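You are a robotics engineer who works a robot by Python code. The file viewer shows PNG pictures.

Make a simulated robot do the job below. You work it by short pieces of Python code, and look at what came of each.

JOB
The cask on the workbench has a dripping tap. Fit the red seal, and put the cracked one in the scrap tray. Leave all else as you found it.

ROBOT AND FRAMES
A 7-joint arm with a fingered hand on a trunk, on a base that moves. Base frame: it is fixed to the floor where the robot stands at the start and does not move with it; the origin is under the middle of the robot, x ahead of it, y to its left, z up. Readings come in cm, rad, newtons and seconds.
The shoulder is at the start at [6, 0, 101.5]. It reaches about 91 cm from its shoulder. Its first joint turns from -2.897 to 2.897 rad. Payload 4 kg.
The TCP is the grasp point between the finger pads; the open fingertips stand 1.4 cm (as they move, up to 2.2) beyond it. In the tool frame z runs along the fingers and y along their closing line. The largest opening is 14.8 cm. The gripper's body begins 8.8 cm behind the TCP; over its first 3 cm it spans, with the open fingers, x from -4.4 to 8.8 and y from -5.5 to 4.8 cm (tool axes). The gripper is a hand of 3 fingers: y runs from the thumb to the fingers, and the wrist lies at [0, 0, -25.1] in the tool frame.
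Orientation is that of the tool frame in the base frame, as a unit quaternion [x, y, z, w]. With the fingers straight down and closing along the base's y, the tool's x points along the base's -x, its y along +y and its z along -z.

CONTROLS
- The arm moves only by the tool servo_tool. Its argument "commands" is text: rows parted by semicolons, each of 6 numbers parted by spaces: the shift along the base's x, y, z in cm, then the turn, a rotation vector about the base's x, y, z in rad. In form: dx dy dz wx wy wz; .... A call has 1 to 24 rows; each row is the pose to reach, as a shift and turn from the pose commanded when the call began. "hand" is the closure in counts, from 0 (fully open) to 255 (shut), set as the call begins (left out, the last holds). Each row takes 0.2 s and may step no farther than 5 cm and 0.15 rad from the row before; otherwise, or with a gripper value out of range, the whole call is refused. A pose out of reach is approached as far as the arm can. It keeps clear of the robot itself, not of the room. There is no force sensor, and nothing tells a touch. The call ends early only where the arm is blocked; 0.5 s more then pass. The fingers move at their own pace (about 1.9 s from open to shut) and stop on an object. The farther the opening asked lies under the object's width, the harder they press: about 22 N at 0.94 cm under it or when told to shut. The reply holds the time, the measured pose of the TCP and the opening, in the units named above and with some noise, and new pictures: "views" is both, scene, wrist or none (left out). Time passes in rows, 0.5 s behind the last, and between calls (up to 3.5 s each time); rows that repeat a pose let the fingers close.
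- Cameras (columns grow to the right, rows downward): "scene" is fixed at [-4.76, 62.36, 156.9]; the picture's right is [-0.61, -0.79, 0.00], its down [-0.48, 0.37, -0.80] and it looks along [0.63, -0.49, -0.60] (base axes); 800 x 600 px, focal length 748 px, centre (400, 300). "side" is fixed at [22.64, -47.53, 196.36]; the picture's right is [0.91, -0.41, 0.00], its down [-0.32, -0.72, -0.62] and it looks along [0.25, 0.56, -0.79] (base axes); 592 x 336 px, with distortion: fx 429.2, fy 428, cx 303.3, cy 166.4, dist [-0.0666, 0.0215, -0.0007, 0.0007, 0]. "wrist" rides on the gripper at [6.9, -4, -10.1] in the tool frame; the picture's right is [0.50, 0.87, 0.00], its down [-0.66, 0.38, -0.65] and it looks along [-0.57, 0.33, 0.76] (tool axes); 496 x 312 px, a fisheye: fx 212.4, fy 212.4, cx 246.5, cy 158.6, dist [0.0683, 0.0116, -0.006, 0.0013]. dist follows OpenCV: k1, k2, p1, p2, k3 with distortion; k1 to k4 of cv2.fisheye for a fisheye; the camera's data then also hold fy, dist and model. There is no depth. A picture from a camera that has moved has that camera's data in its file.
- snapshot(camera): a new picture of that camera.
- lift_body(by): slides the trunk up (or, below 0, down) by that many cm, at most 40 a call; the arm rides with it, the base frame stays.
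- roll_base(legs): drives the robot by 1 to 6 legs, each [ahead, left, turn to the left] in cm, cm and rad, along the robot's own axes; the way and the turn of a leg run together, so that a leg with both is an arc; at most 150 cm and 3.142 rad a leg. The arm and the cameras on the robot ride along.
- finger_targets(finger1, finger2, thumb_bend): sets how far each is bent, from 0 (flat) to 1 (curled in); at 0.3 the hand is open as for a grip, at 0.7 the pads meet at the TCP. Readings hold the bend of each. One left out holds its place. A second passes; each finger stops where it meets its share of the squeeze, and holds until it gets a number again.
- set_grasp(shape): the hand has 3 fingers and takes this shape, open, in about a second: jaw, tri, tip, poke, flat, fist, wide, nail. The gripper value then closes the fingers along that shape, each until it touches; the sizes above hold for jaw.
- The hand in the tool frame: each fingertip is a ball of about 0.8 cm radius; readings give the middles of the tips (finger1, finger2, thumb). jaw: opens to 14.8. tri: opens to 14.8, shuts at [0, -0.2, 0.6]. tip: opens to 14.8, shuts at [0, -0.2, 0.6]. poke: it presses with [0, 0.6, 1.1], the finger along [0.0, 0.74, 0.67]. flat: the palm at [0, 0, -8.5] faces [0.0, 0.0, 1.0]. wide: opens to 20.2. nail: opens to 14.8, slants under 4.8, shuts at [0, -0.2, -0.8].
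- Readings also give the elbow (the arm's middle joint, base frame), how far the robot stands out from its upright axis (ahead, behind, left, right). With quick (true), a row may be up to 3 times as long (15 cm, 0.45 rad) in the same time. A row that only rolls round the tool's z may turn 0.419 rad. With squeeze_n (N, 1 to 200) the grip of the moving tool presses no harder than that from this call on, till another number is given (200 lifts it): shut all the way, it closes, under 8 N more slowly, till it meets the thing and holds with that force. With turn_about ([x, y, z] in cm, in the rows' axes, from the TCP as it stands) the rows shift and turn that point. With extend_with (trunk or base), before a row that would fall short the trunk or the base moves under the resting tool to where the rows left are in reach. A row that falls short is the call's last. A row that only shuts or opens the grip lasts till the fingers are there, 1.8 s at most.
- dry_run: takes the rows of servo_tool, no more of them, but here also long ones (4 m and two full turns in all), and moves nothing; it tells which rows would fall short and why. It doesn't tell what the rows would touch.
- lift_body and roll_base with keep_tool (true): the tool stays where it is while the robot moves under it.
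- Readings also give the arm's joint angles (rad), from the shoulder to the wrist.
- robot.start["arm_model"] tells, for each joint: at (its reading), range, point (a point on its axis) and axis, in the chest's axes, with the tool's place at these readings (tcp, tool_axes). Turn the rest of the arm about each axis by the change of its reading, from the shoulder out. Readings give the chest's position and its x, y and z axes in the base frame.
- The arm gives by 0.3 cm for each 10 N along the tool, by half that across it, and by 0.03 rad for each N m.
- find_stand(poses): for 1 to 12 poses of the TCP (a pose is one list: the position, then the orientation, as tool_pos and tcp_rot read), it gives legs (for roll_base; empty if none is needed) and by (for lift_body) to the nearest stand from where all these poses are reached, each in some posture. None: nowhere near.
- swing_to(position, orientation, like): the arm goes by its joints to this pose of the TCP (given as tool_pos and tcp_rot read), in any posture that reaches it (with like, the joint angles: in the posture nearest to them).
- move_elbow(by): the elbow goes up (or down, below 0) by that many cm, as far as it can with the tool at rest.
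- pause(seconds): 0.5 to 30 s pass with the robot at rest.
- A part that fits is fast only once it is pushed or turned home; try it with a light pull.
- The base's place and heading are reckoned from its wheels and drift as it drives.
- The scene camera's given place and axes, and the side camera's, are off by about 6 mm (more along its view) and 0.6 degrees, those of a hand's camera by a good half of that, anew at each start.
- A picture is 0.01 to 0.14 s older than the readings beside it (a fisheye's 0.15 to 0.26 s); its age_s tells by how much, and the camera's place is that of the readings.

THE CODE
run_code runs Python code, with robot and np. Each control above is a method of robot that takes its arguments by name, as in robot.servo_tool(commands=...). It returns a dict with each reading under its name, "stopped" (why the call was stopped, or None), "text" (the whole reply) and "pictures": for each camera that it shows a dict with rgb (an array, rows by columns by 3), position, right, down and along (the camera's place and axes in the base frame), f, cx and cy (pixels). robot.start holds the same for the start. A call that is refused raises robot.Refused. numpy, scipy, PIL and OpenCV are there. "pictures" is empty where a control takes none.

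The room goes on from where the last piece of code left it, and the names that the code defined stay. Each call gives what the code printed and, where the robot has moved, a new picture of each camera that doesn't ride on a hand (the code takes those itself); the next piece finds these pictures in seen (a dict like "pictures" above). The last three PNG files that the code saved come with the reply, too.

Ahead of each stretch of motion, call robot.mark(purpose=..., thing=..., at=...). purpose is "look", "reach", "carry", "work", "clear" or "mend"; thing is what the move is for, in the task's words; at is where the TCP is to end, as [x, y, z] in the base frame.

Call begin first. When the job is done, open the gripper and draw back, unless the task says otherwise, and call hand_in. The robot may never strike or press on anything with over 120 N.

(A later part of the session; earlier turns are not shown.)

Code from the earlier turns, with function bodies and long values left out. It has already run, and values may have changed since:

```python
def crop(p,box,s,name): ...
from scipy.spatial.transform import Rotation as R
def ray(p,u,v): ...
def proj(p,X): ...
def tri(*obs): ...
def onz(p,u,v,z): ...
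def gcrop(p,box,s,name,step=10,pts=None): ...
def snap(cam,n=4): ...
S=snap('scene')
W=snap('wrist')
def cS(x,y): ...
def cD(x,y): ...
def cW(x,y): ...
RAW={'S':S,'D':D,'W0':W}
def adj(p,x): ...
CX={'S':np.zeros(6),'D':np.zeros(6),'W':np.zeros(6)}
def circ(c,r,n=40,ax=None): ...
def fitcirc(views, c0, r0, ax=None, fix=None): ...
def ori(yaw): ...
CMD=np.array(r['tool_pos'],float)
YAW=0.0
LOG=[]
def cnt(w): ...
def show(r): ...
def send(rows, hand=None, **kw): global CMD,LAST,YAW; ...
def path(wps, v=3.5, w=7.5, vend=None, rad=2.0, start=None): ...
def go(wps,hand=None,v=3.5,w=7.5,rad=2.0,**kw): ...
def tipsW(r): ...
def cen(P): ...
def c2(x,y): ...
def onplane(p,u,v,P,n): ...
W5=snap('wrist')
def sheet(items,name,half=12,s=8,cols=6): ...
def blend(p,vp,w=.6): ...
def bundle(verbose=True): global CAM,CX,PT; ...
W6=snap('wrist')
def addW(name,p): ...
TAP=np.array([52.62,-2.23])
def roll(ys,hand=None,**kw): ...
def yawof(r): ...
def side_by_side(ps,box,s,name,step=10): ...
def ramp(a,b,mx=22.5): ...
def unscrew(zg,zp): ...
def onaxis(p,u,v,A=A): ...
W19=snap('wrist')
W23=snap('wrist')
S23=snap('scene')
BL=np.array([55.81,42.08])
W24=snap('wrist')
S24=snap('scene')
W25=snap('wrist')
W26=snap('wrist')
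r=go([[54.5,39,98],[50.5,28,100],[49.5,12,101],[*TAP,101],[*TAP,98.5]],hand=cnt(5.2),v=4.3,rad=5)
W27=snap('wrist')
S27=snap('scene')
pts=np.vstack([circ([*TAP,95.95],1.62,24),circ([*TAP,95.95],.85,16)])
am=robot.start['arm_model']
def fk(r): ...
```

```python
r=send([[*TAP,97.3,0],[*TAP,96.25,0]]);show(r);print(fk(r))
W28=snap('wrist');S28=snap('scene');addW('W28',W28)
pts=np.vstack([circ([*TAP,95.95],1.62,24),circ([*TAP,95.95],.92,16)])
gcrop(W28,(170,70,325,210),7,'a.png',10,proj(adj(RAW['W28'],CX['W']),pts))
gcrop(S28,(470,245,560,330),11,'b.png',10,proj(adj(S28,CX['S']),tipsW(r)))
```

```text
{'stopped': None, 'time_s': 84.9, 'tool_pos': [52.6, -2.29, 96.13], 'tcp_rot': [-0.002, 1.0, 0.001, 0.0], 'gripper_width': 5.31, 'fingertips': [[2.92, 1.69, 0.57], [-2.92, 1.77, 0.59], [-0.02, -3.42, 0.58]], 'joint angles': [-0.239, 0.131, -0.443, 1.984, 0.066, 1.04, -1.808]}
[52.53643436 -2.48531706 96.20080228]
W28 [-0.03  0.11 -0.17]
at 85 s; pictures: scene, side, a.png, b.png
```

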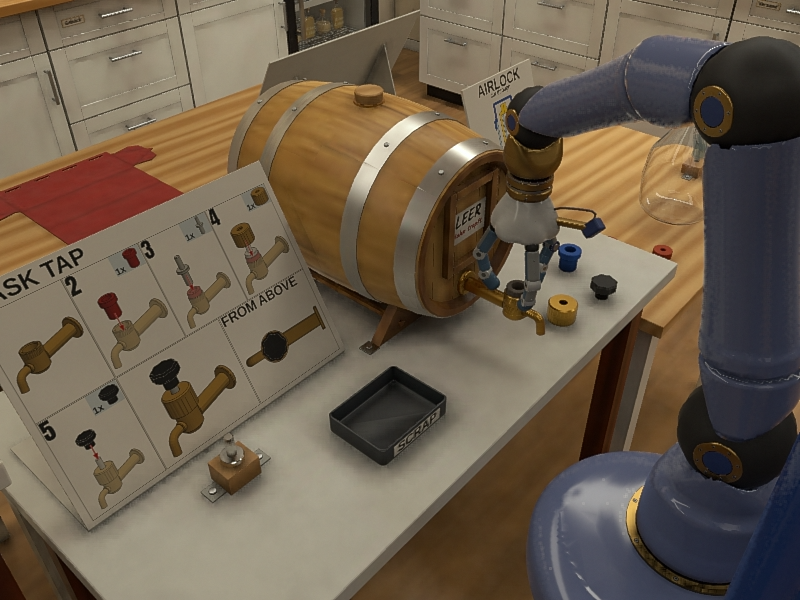

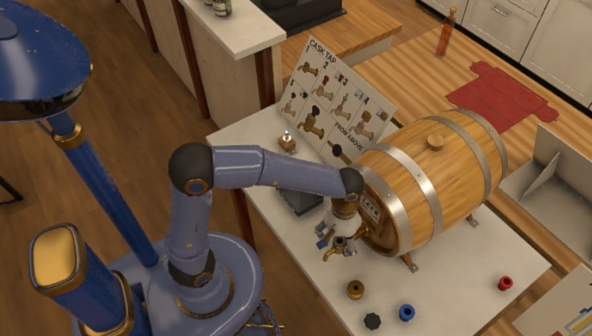

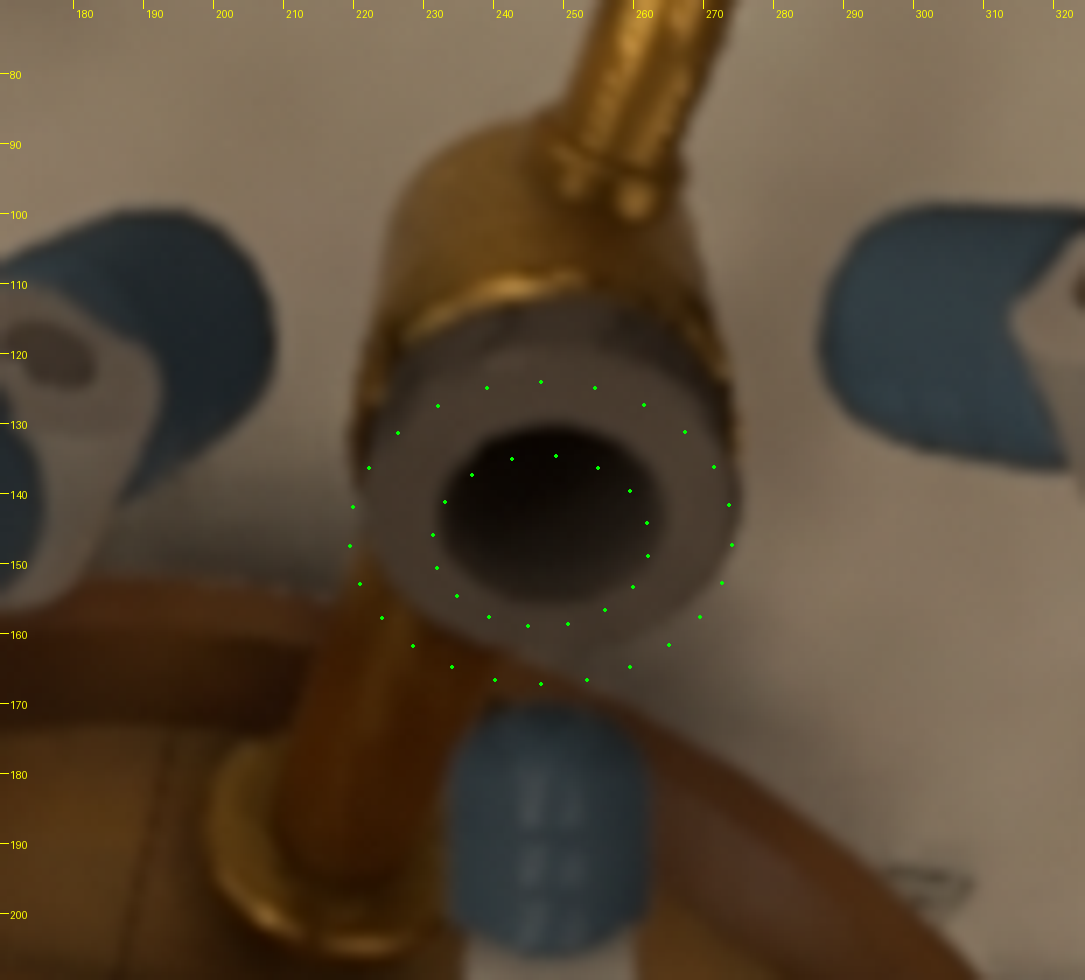

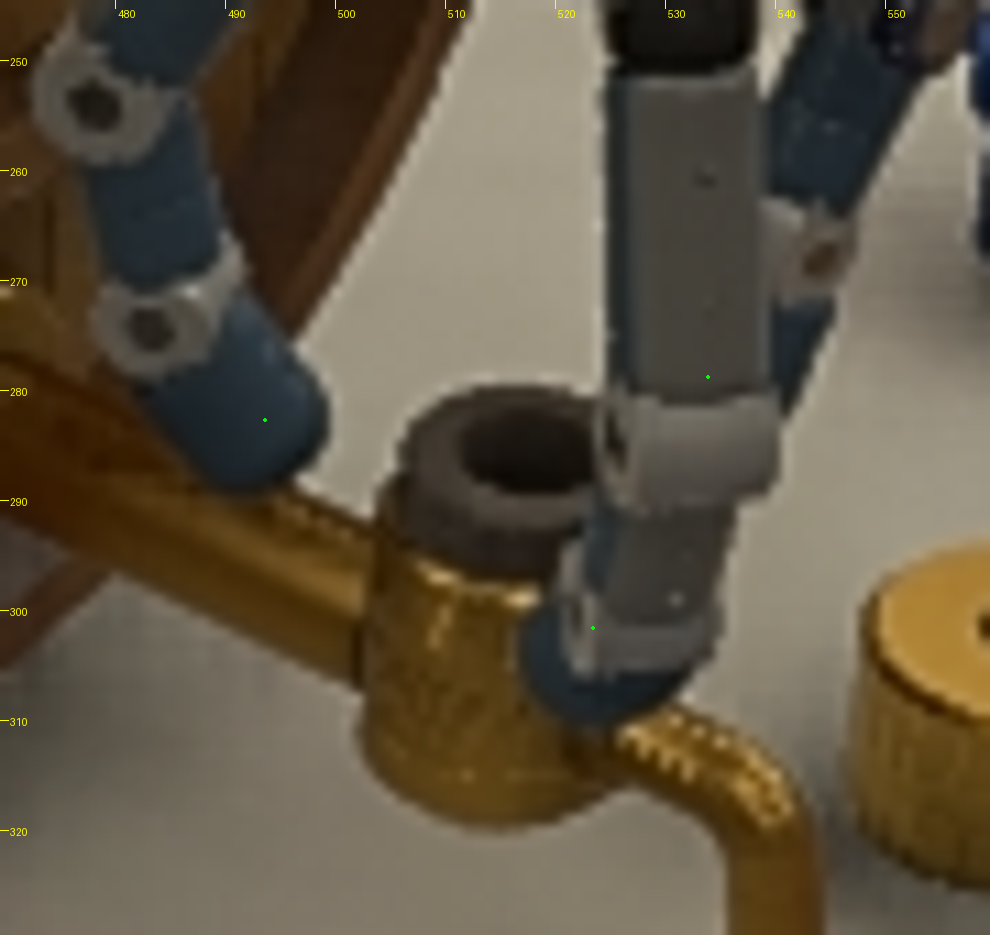

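```python
r=send([[52.48,-2.25,96.38,0]]*4,hand=255);show(r);print(cen(r['fingertips']),fk(r))
W29=snap('wrist');S29=snap('scene')
gcrop(W29,(170,70,325,210),7,'a.png',10)
gcrop(S29,(470,245,560,330),11,'b.png',10)
```

```text
{'stopped': None, 'time_s': 86.2, 'tool_pos': [52.38, -2.15, 96.26], 'tcp_rot': [-0.001, 1.0, 0.001, 0.0], 'gripper_width': 2.8, 'fingertips': [[1.92, 1.04, 0.59], [-2.0, 1.09, 0.67], [0.05, -2.3, 0.58]], 'joint angles': [-0.241, 0.126, -0.443, 1.984, 0.065, 1.044, -1.805]}
(array([-0.05, -0.05]), 2.25) [52.45254062 -2.40349182 96.37612113]
at 86 s; pictures: scene, side, a.png, b.png
```

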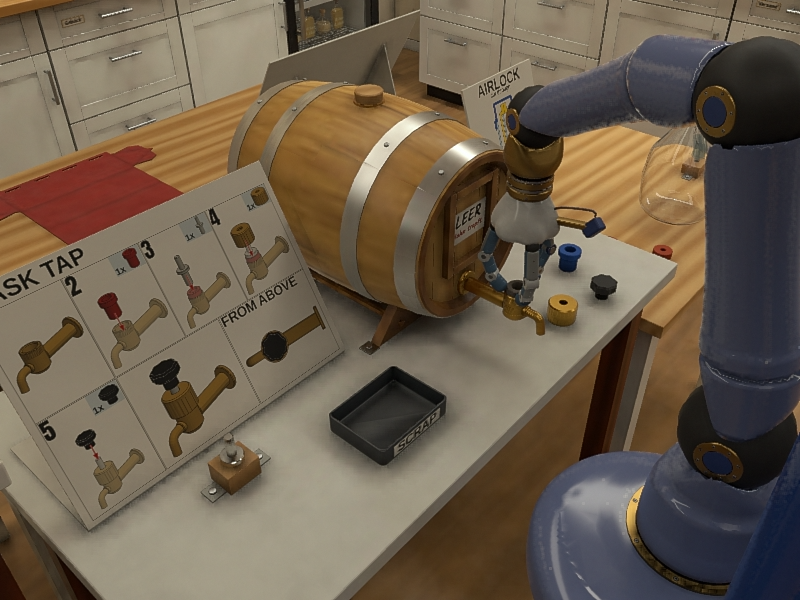

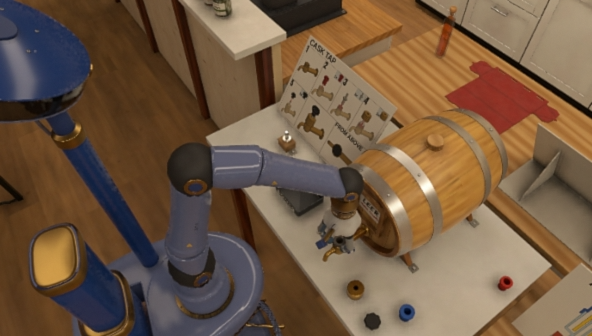

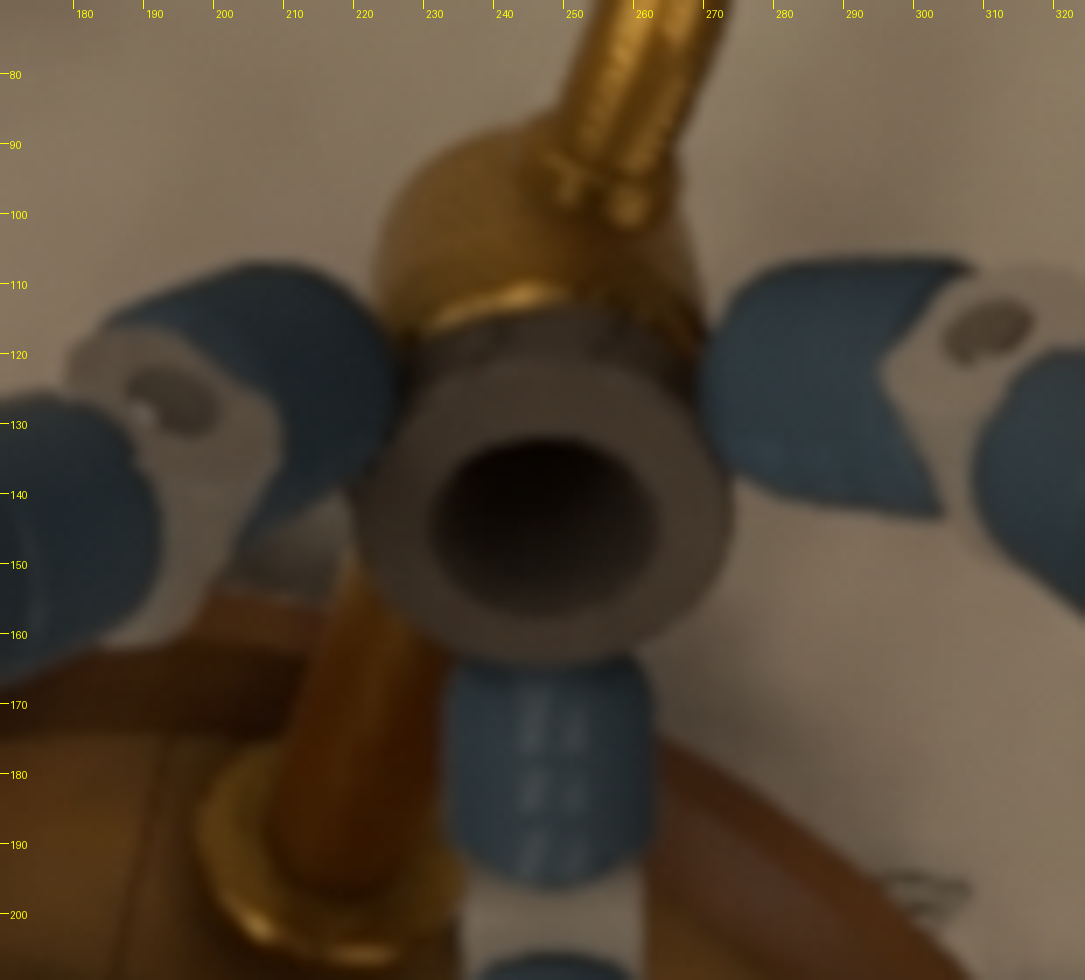

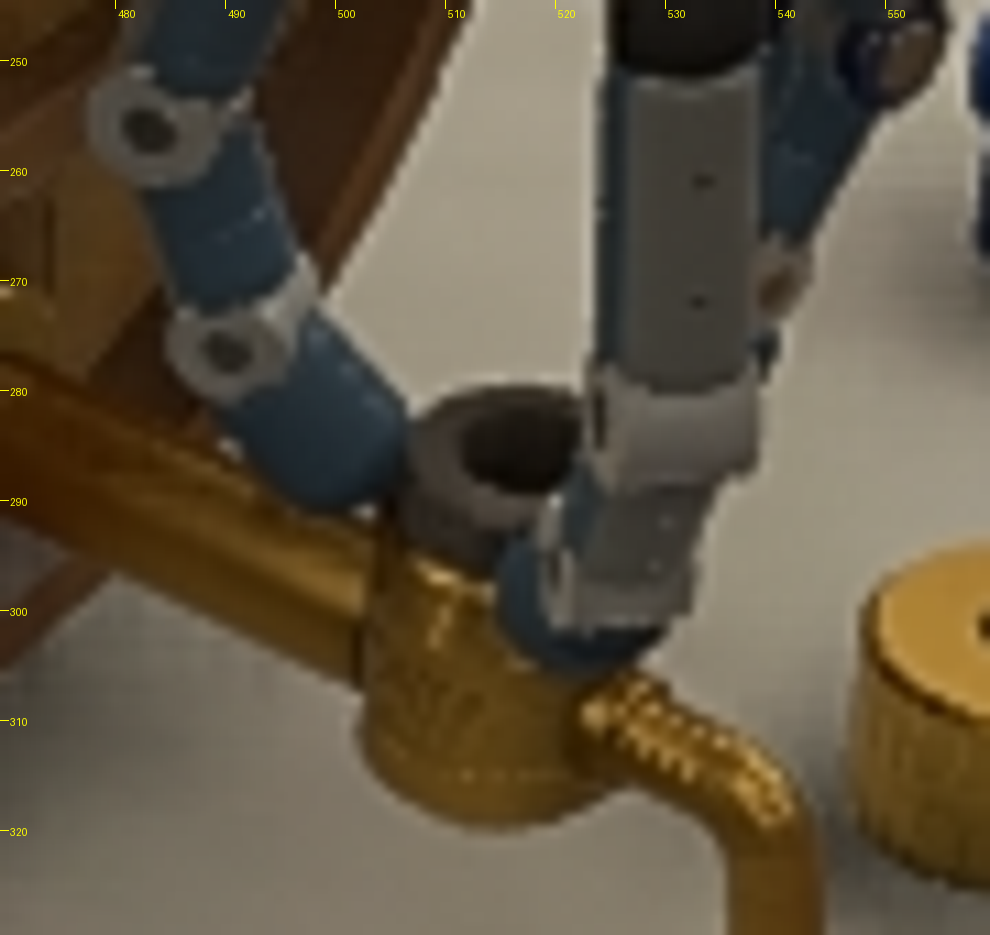

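```python
robot.mark(purpose='work',thing='cracked seal',at=[52.52,-2.25,100.6])
r=send([[52.52,-2.25,96.38+d,0] for d in (.1,.4,.8,1.3,2.0,2.8,3.6,4.2)]);show(r);print(cen(r['fingertips']),fk(r))
W30=snap('wrist');S30=snap('scene');addW('W30',W30)
gcrop(W30,(170,60,325,200),7,'a.png',10)
gcrop(S30,(470,225,560,330),10,'b.png',10)
```

```text
{'stopped': None, 'time_s': 88.3, 'tool_pos': [52.46, -2.24, 100.49], 'tcp_rot': [-0.001, 1.0, 0.001, 0.0], 'gripper_width': 2.95, 'fingertips': [[1.81, 1.17, 0.48], [-1.8, 0.96, 0.51], [0.01, -2.16, 0.5]], 'joint angles': [-0.243, 0.079, -0.438, 1.901, 0.037, 1.171, -1.784]}
(array([ 0.07, -0.04]), 2.12) [ 52.38789426  -2.50968435 100.50070698]
W30 [ 0.15 -0.05 -0.18]
at 88 s; pictures: scene, side, a.png, b.png
```

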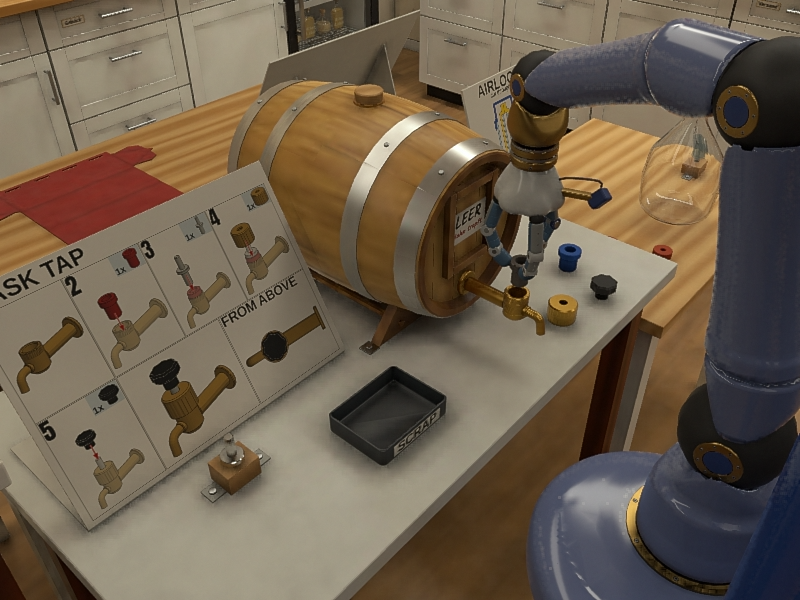

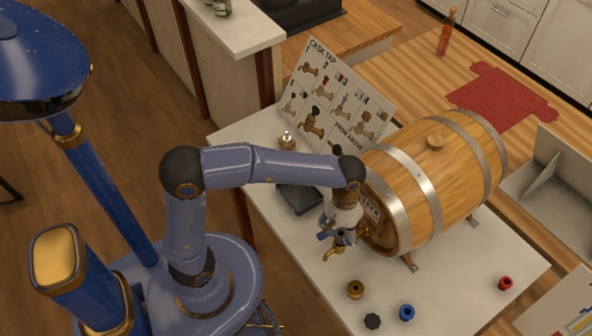

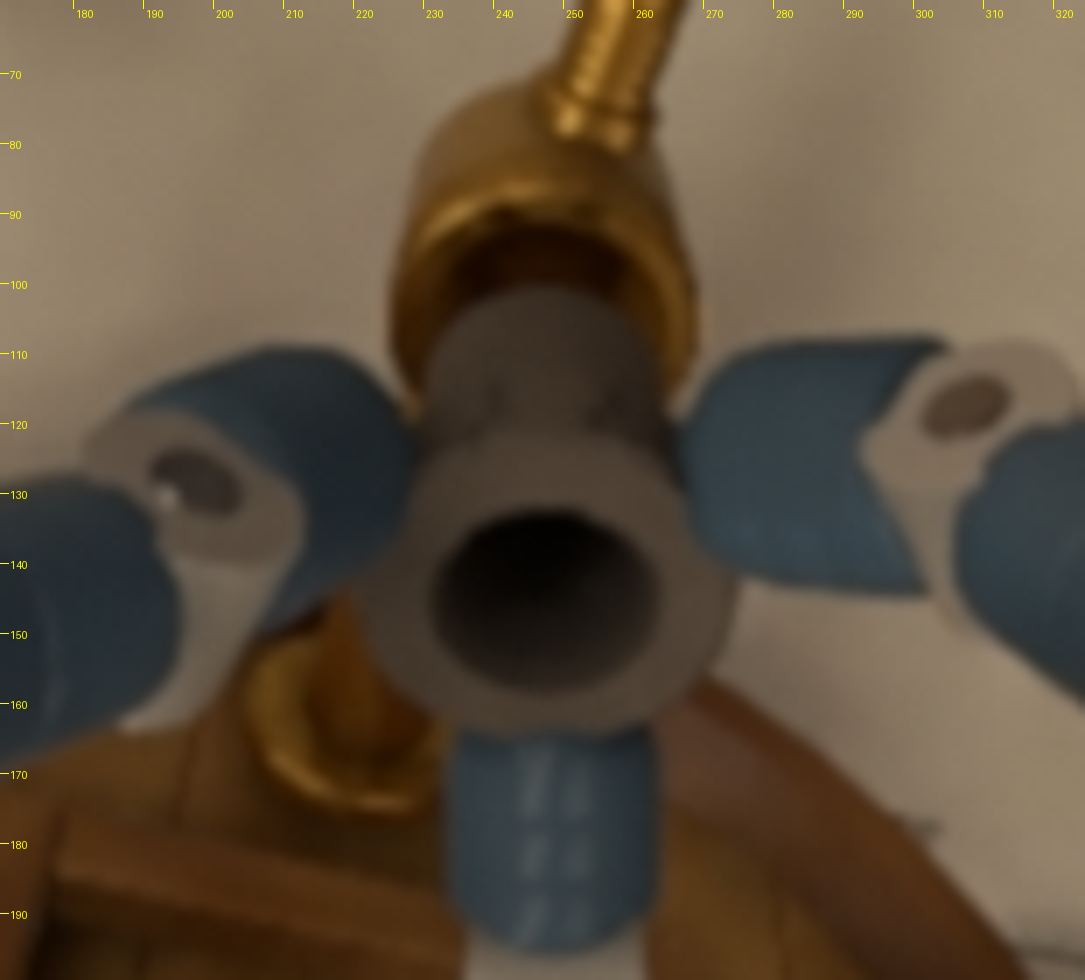

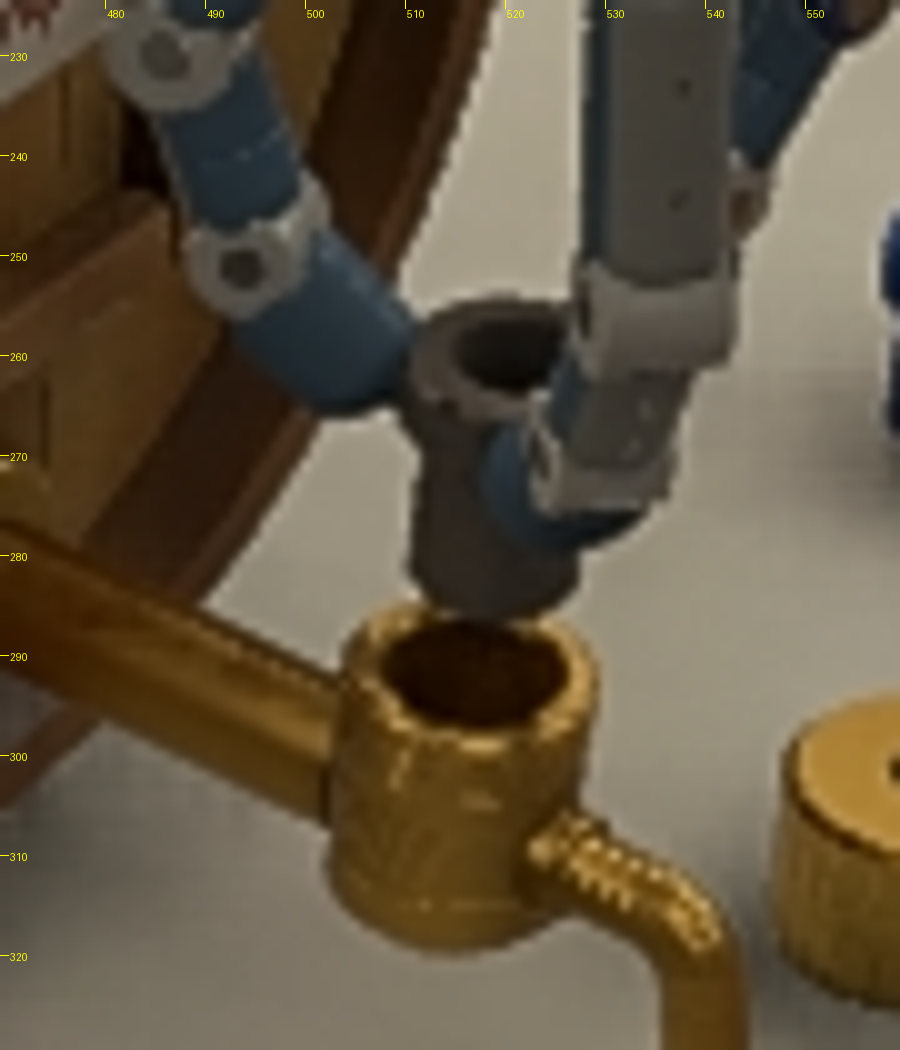

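```python
Sc=adj(S30,CX['S'])
tc=np.array([onz(Sc,*uv,87.7) for uv in [(393,366),(445,396),(383,450),(329,414)]]);print(tc,tc.mean(0))
TR=tc.mean(0)[:2]
robot.mark(purpose='carry',thing='cracked seal',at=[*TR,89.25])
rows=np.vstack([path([[49.8,10,100.8],[*TR,96.5],[*TR,90.8]],v=3.8,rad=4),[[*TR,z,0] for z in (90.0,89.5,89.2)]])
r=send(rows);show(r)
W31=snap('wrist');S31=snap('scene')
gcrop(W31,(0,0,496,312),2.6,'a.png',20)
gcrop(S31,(310,330,470,480),6,'b.png',10)
```

```text
[[57.29 16.36 87.7 ]
 [48.27 14.52 87.7 ]
 [45.79 26.69 87.7 ]
 [55.06 28.54 87.7 ]] [51.6025 21.5275 87.7   ]
{'stopped': None, 'time_s': 91.2, 'tool_pos': [51.49, 21.48, 89.25], 'tcp_rot': [-0.001, 1.0, 0.001, 0.0], 'gripper_width': 2.98, 'fingertips': [[1.86, 0.97, 0.56], [-1.8, 0.96, 0.51], [-0.04, -2.1, 0.54]], 'joint angles': [-0.614, 0.29, -0.188, 2.0, 0.073, 0.857, -1.187]}
at 91 s; pictures: scene, side, a.png, b.png
```

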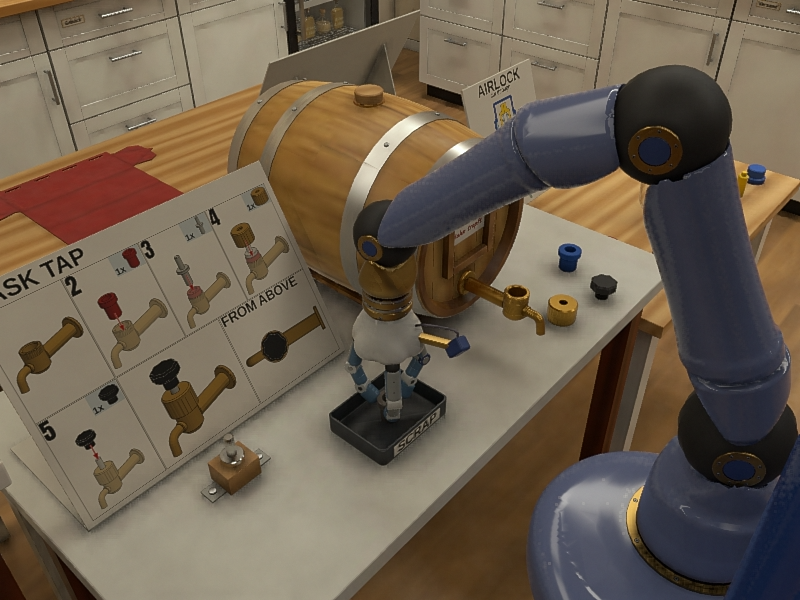

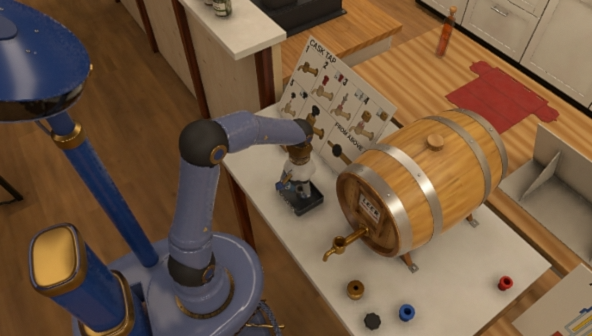

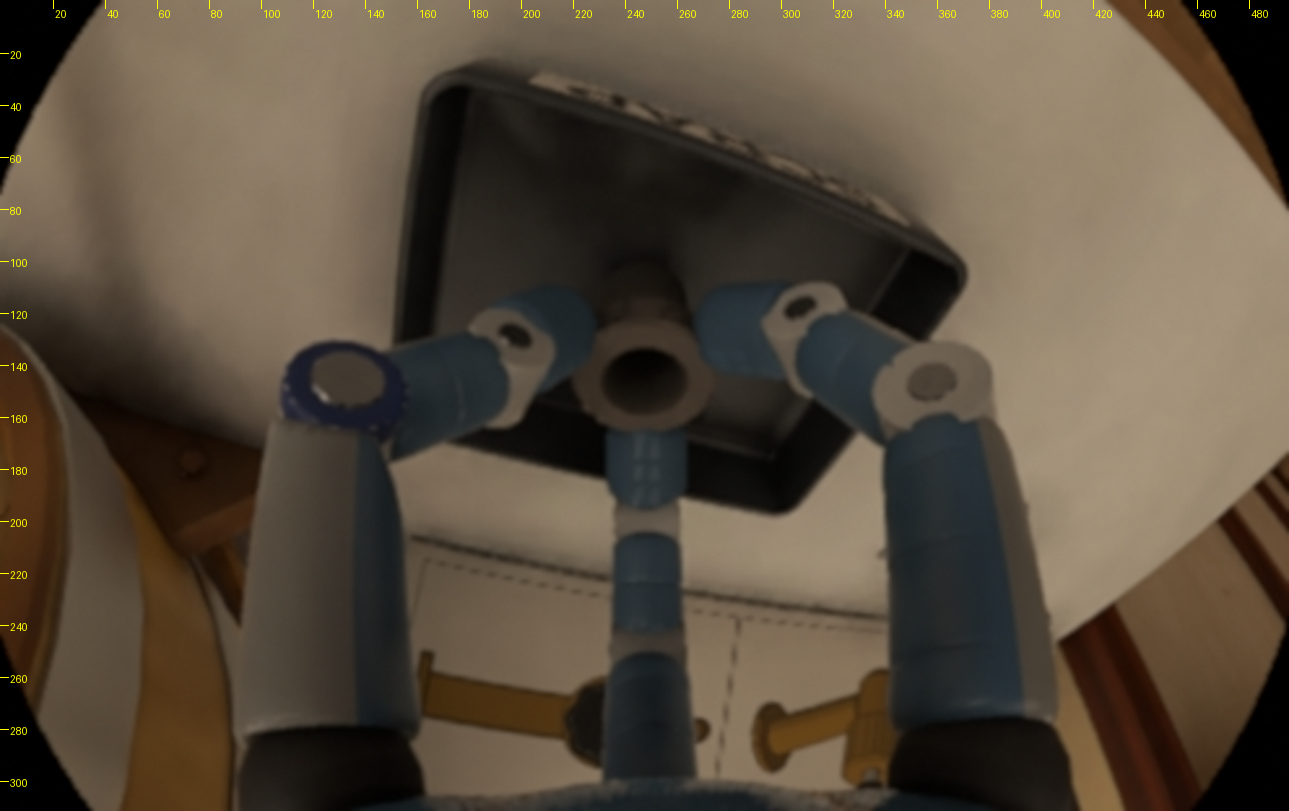

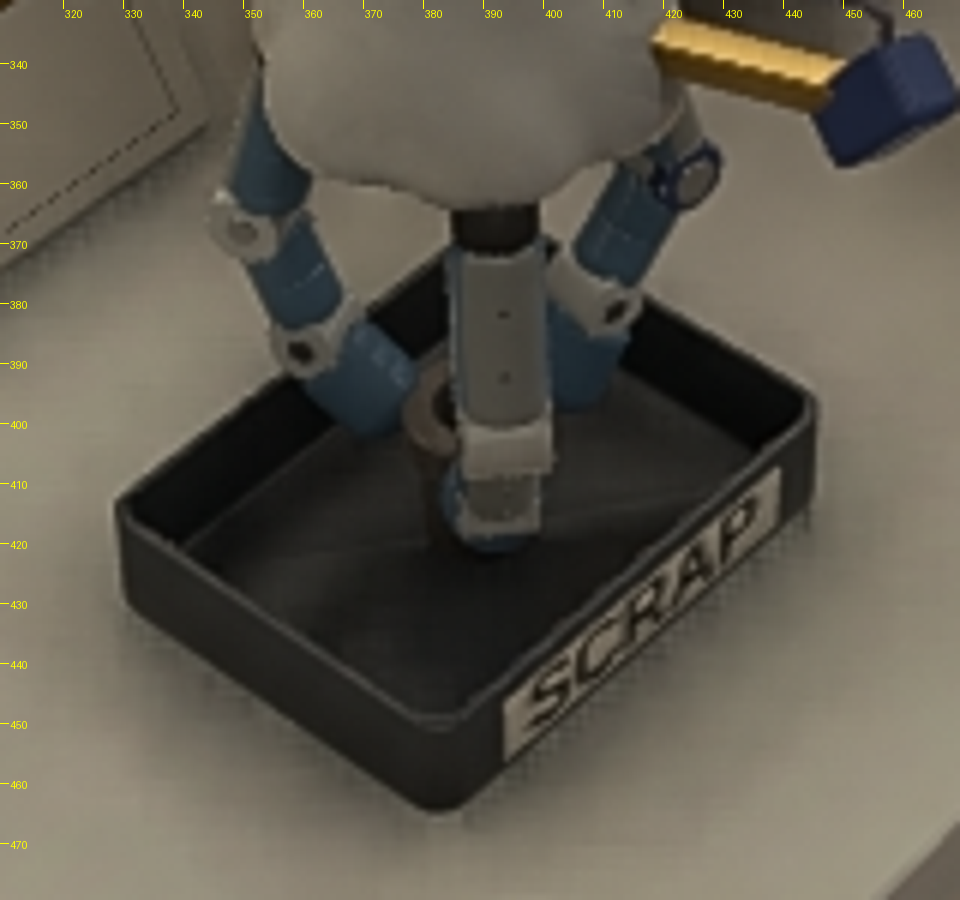

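```python
D31=snap('side');Dc=adj(D31,CX['D']);Sc=adj(S31,CX['S']);S0c=adj(S,CX['S'])
print(r['stands out'],r['robot x, y, heading'],r['chest position'])
print(fitcirc([(Sc,[(528,545),(545,490),(600,457),(650,452),(533,590)]),(Dc,[(205,233),(240,240),(260,262),(262,285),(252,308)])],[16,4,78],16))
for nm,uv in [('bench leg foot',(572,566)),('bench leg foot L',(559,558)),('bench leg foot R',(581,560)),('table leg foot',(600,531)),('table leg 2',(705,395))]: print(nm,onz(S0c,*uv,0))
print('wheel',onz(Dc,268,325,10),onz(Dc,282,330,10),onz(Dc,268,300,10))
print('table corner',tri((S0c,661,327),(adj(W,CX['W']),110.5,18)))
gcrop(D31,(100,200,340,336),5,'a.png',20)
gcrop(W,(0,0,496,130),2.6,'b.png',20)
q=list(ori(0).as_quat())
print(robot.find_stand(poses=[[89.8,-28.4,88.7]+q,[89.8,-28.4,94]+q])['text'])
```

```text
[47.7, 33.6, 33.0, 30.2] [9.85, 4.13, -0.003] [9.7, 3.84, 101.55]
(array([15.96,  7.58, 81.68, 16.57]), array([-1.5,  0.7,  0. ,  1.2,  2.1, -2.5, -1.5,  0.5, -0.1, -2. ]))
bench leg foot [ 52.68 -32.38   0.  ]
bench leg foot L [ 56.07 -31.56   0.  ]
bench leg foot R [ 52.45 -35.3    0.  ]
table leg foot [ 55.05 -45.28   0.  ]
table leg 2 [  67.35 -107.43    0.  ]
wheel [31.75 11.75 10.  ] [36.45  7.35 10.  ] [35.78 22.12 10.  ]
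table corner (array([ 49.36, -38.94,  71.91]), [0.25, 0.25])
legs: [[37.5, -7.5, 0.0], [0.0, 0.0, 0.524]]
by: -20.0
at 91 s; pictures: scene, side, a.png, b.png
```

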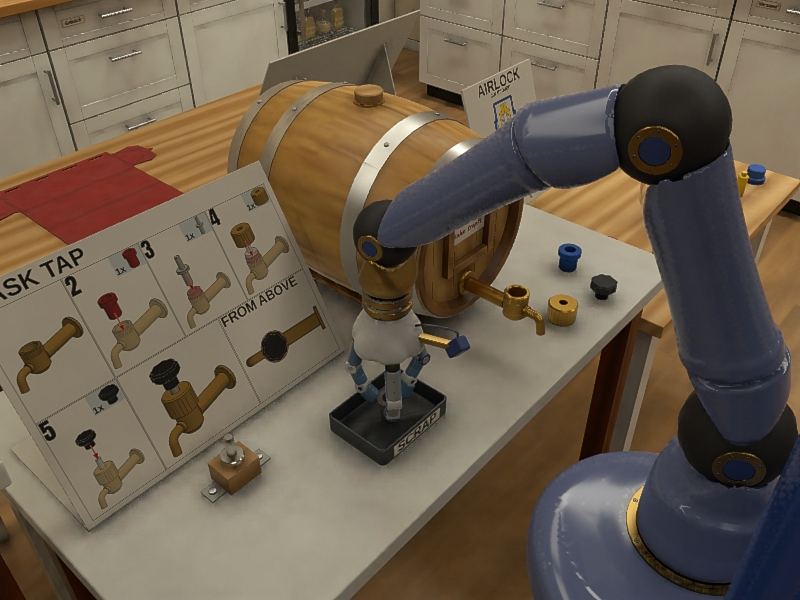

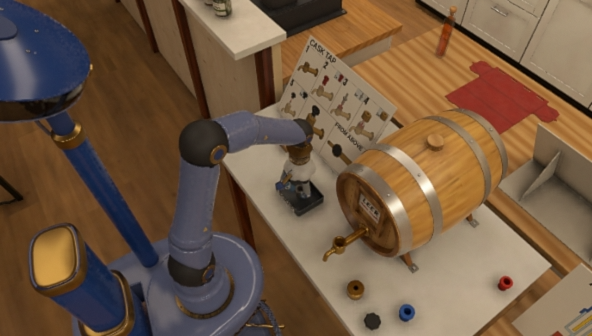

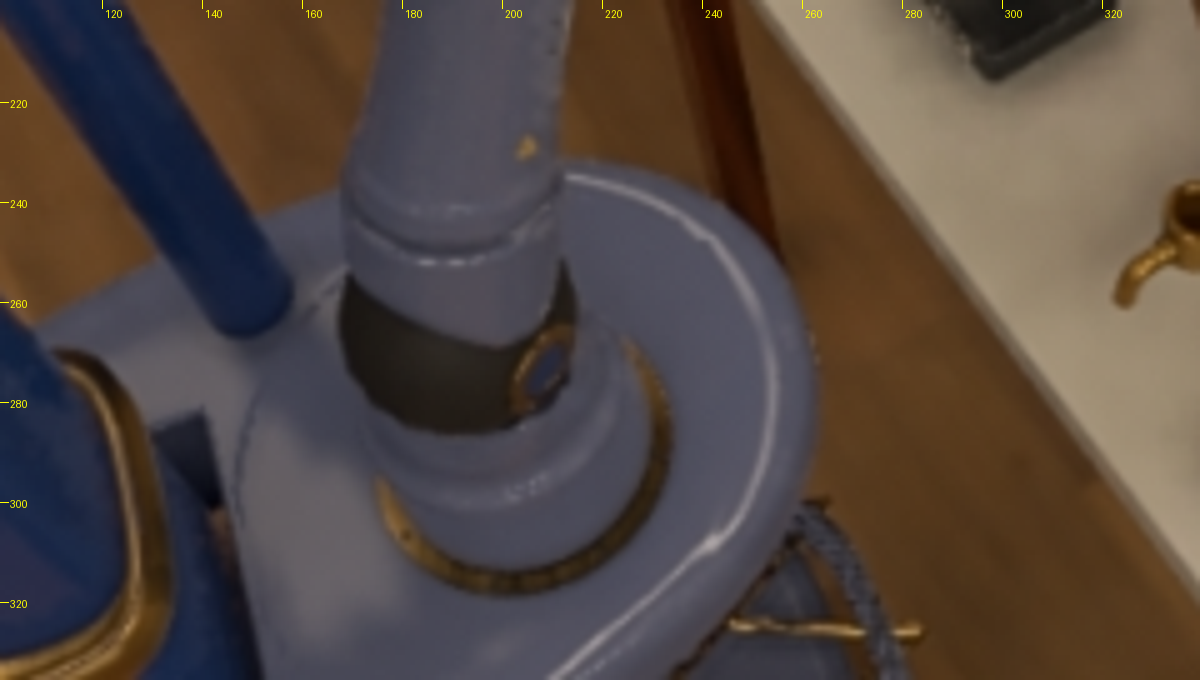

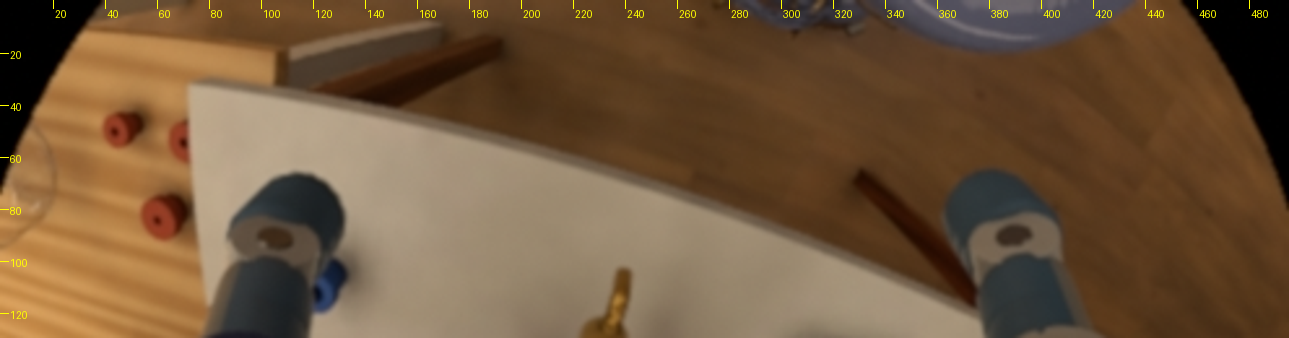

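```python
W5c=CAM['W5'];W6c=CAM['W6'];W19c=adj(blend(W19,[52.5,-13,87.3,0]),CX['W'])
print('airlock card',tri((S0c,462,90),(Dc,581.5,263)),tri((S0c,462,90),(CAM['W1'],*c2(115,544))))
print('card low corner',tri((Dc,512,323),(CAM['W1'],*c2(192,309))),'other',tri((S0c,550,188),(CAM['W1'],*c2(88,281))))
side_by_side([W5,W19],(290,0,450,70),4,'a.png',20)
foot=circ([20.2,-26,0],36,60);foot0=circ([9.8,4,0],33,60)
gcrop(W6,(0,0,300,312),3.6,'b.png',20,proj(W6c,foot))
gcrop(S,(400,250,800,600),2.6,'c.png',50,proj(S0c,foot))
```

```text
airlock card (array([101.51, -34.9 , 101.64]), [0.02, 0.02]) (array([101.57, -34.97, 101.56]), [0.03, 0.03])
card low corner (array([ 87.99, -37.58,  79.8 ]), [0.72, 0.72]) other (array([ 96.78, -59.8 ,  73.3 ]), [0.06, 0.06])
at 91 s; pictures: a.png, b.png, c.png
```

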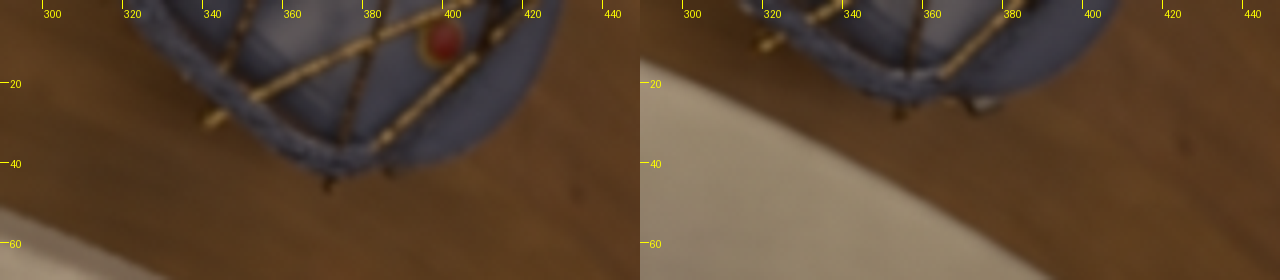

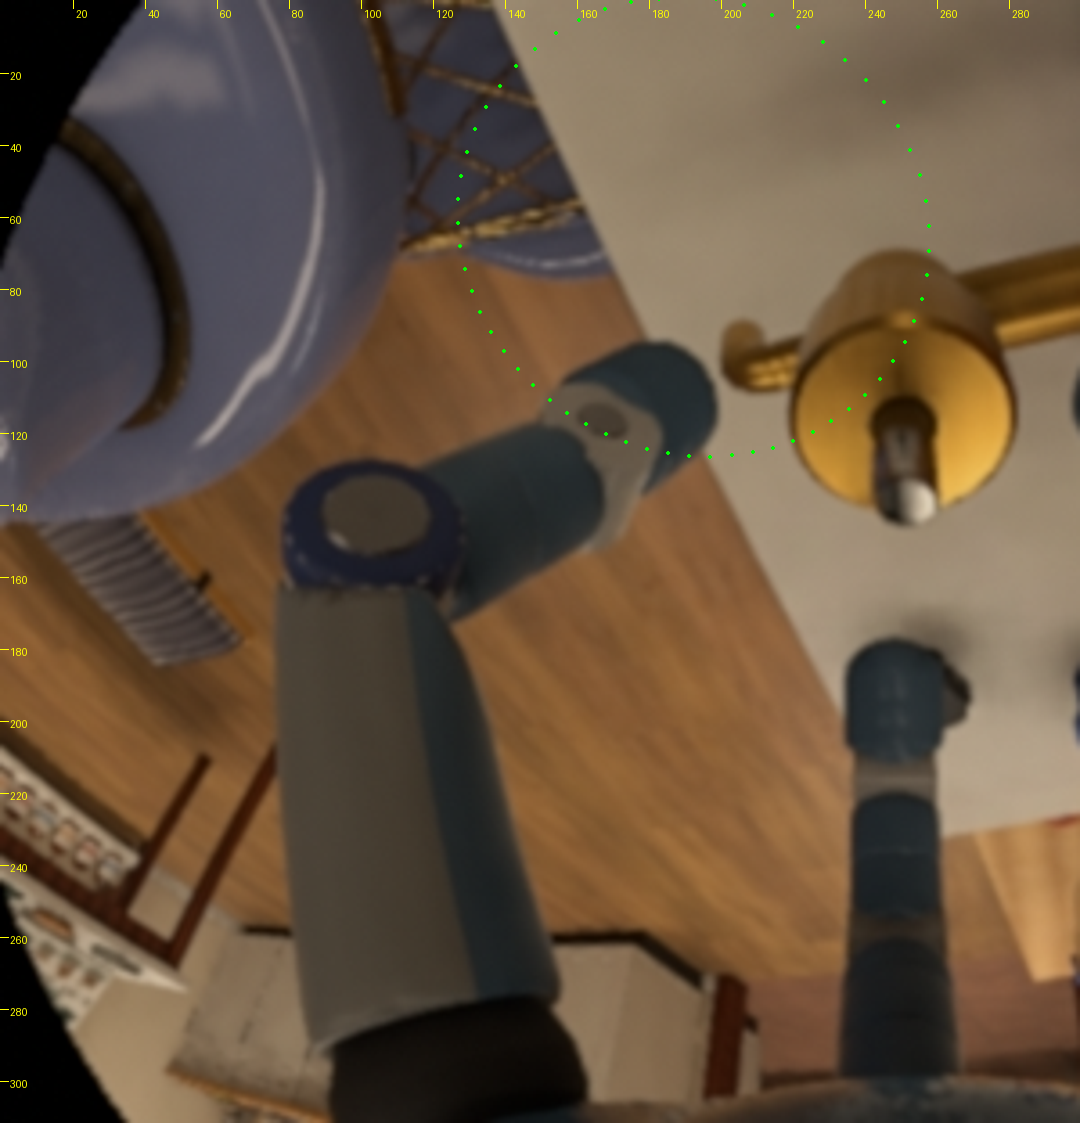

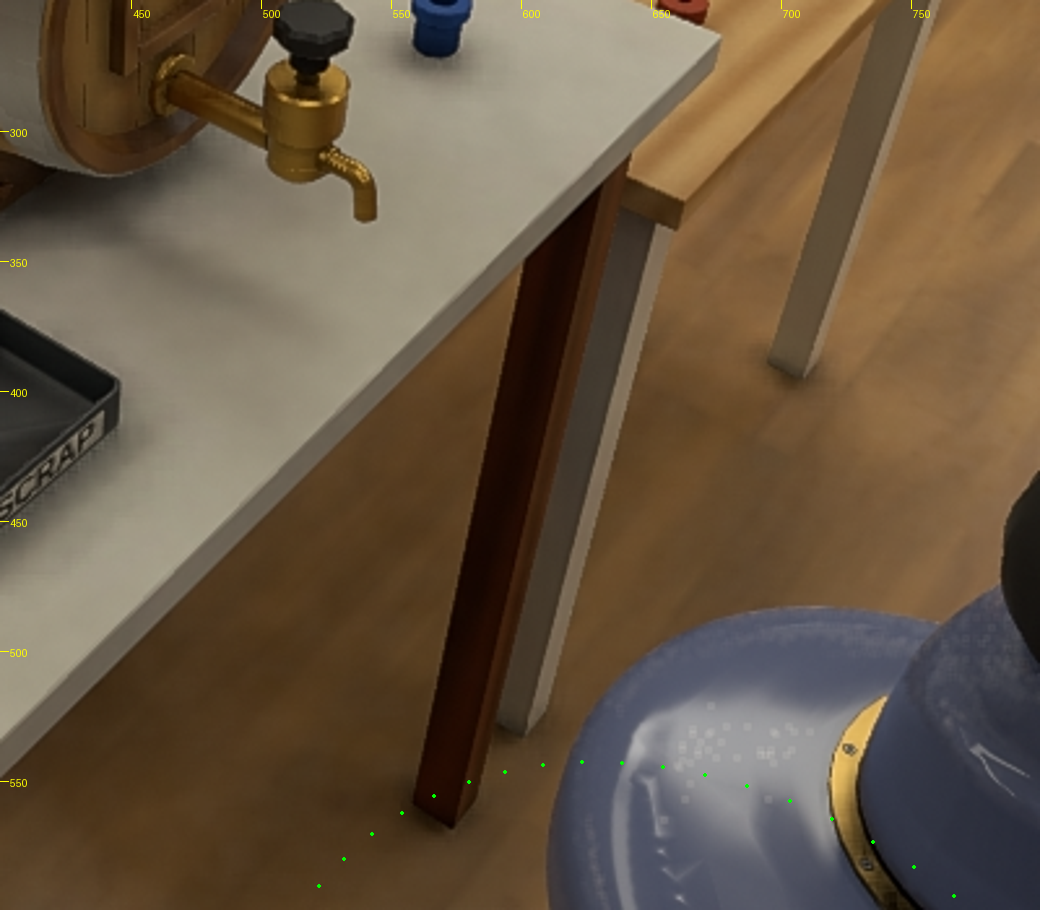

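```python
print('A',tri((W5c,341,30.5),(W19c,320.5,11),(Dc,283,325.6)))
print('B',tri((W5c,371.5,45.5),(W19c,354,28),(Dc,264.5,299.5)))
print('C',tri((W5c,387,43),(W19c,373,26.5),(Dc,262.3,269)), tri((W5c,387,43),(W19c,373,26.5)))
for z in (5,15,25,35):
    print(z,[tuple(onz(W5c,*uv,z)[:2]) for uv in [(396,41),(415,31),(427,10),(325,5)]],[tuple(onz(W6c,*uv,z)[:2]) for uv in [(168,75),(150,77),(130,71)]])
```

```text
A (array([36.27,  4.14, 25.67]), [0.22, 0.23, 0.05])
B (array([33.32, 16.98, 25.31]), [0.14, 0.11, 0.23])
C (array([33.  , 16.82, 39.42]), [4.46, 2.55, 6.95]) (array([26.76, 26.07, 17.99]), [0.17, 0.17])
5 [(20.09, 37.77), (9.73, 42.54), (-1.71, 40.44), (29.81, 0.78)] [(9.71, -25.53), (-0.59, -24.86), (-11.01, -19.37)]
15 [(22.84, 30.8), (13.6, 35.05), (3.4, 33.17), (31.5, -2.18)] [(13.83, -22.58), (4.51, -21.97), (-4.91, -17.01)]
25 [(25.58, 23.83), (17.47, 27.56), (8.51, 25.91), (33.19, -5.14)] [(17.95, -19.63), (9.62, -19.09), (1.18, -14.65)]
35 [(28.33, 16.86), (21.33, 20.07), (13.61, 18.65), (34.88, -8.1)] [(22.07, -16.68), (14.72, -16.21), (7.28, -12.29)]
at 91 s; pictures: none, as the robot has not moved
```

```python
robot.mark(purpose='clear',thing='cracked seal',at=[*TR,99.2])
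r=send([np.r_[CMD,YAW]],hand=cnt(5.4));show(r)
r=robot.lift_body(by=10);print(r['text']);CMD=CMD+[0,0,10]
W32=snap('wrist')
robot.mark(purpose='reach',thing='red seal',at=[89.8,-28.4,88.8])
r=go([[47,14,100.5],[44,4,101]],v=4,rad=4)
gcrop(W32,(0,0,496,312),2.4,'a.png',20)
```

```text
{'stopped': None, 'time_s': 92.5, 'tool_pos': [51.59, 21.57, 89.16], 'tcp_rot': [-0.001, 1.0, 0.001, 0.0], 'gripper_width': 5.26, 'fingertips': [[3.04, 1.8, 0.66], [-3.03, 1.92, 0.61], [0.01, -3.4, 0.56]], 'joint angles': [-0.614, 0.293, -0.187, 2.002, 0.073, 0.853, -1.189]}
time_s: 94.3
tool_pos: [51.56, 21.39, 98.98]
tcp_rot: [-0.001, 1.0, 0.001, 0.0]
gripper_width: 5.27
shape: jaw
bend: [0.56, 0.55, 0.56]
fingertips: [[3.04, 1.8, 0.66], [-3.03, 1.92, 0.61], [0.01, -3.4, 0.56]]
joint angles: [-0.628, 0.291, -0.202, 2.0, 0.079, 0.855, -1.192]
elbow: [26.59, 11.3, 142.61]
trunk travel left (down, up): [-55.0, 4.0]
robot x, y, heading: [9.85, 4.13, -0.003]
stands out: [48.5, 33.6, 33.0, 30.2]
chest position: [9.77, 3.97, 111.44]
chest axes: [[1.0, 0.0005, 0.0], [-0.0005, 1.0, -0.0001], [0.0, 0.0001, 1.0]]
{'stopped': None, 'time_s': 95.9, 'tool_pos': [43.93, 3.77, 101.17], 'tcp_rot': [-0.002, 1.0, 0.002, 0.0], 'gripper_width': 5.27, 'fingertips': [[3.04, 1.8, 0.66], [-3.03, 1.92, 0.61], [0.01, -3.4, 0.56]], 'joint angles': [-0.382, -0.063, -0.382, 2.367, -0.026, 0.833, -1.557]}
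at 96 s; pictures: scene, side, a.png
```

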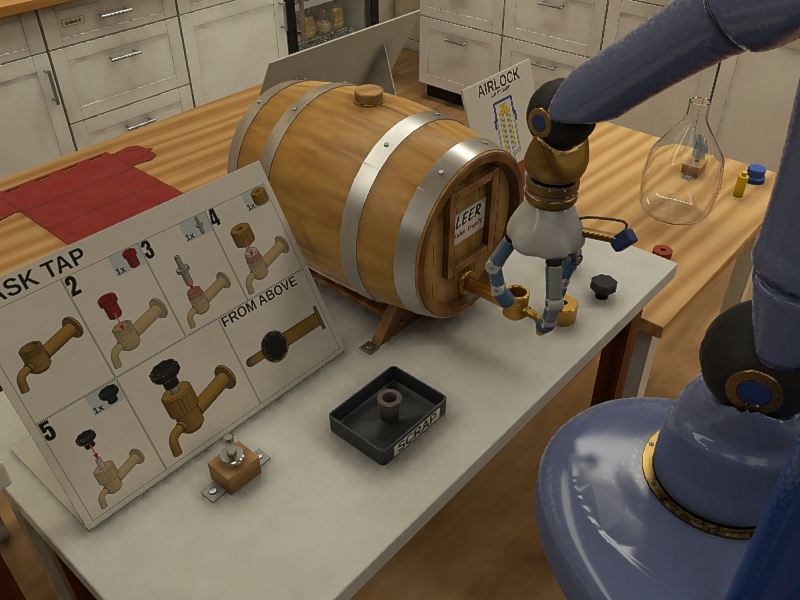

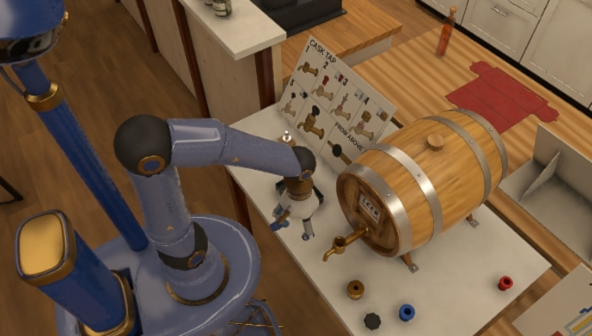

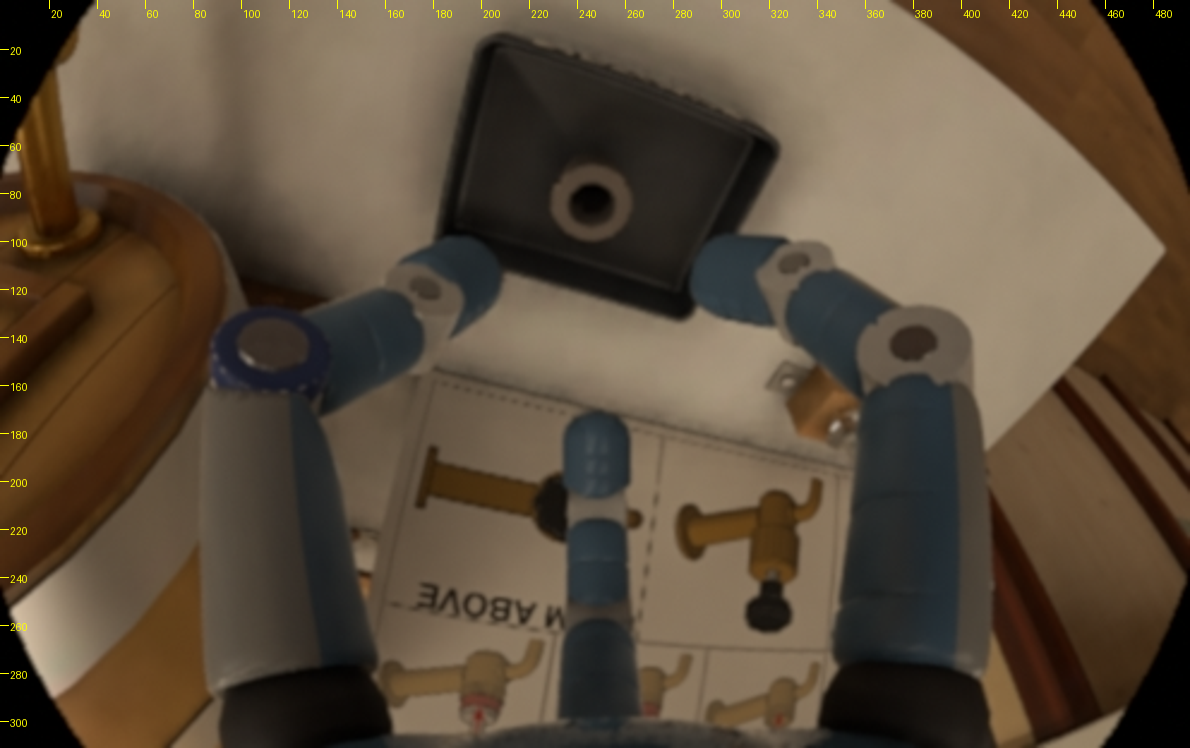

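```python
S33=snap('scene');D33=snap('side')
before=np.array(r['tool_pos'])
r=robot.roll_base(legs=[[10.3,-30,0]]);print(r['text'])
W34=snap('wrist');S34=snap('scene');D34=snap('side')
W34c=adj(W34,CX['W'])
gcrop(W34,(0,0,496,312),2.6,'a.png',20,proj(W34c,np.array([PT[k] for k in('blue','red','footR','rA','rC','spout','corner')])))
```

```text
time_s: 98.2
tool_pos: [54.08, -26.74, 101.03]
tcp_rot: [-0.002, 1.0, 0.001, 0.0]
gripper_width: 5.27
shape: jaw
bend: [0.56, 0.55, 0.56]
fingertips: [[3.04, 1.8, 0.66], [-3.03, 1.92, 0.61], [0.01, -3.4, 0.56]]
joint angles: [-0.382, -0.061, -0.38, 2.365, -0.03, 0.834, -1.552]
elbow: [27.69, -27.1, 145.21]
trunk travel left (down, up): [-54.9, 4.1]
robot x, y, heading: [19.64, -26.86, 0.0]
stands out: [40.8, 34.1, 32.9, 30.5]
chest position: [20.03, -26.7, 111.39]
chest axes: [[1.0, 0.0004, -0.0002], [-0.0004, 1.0, 0.0003], [0.0002, -0.0003, 1.0]]
at 98 s; pictures: scene, side, a.png
```

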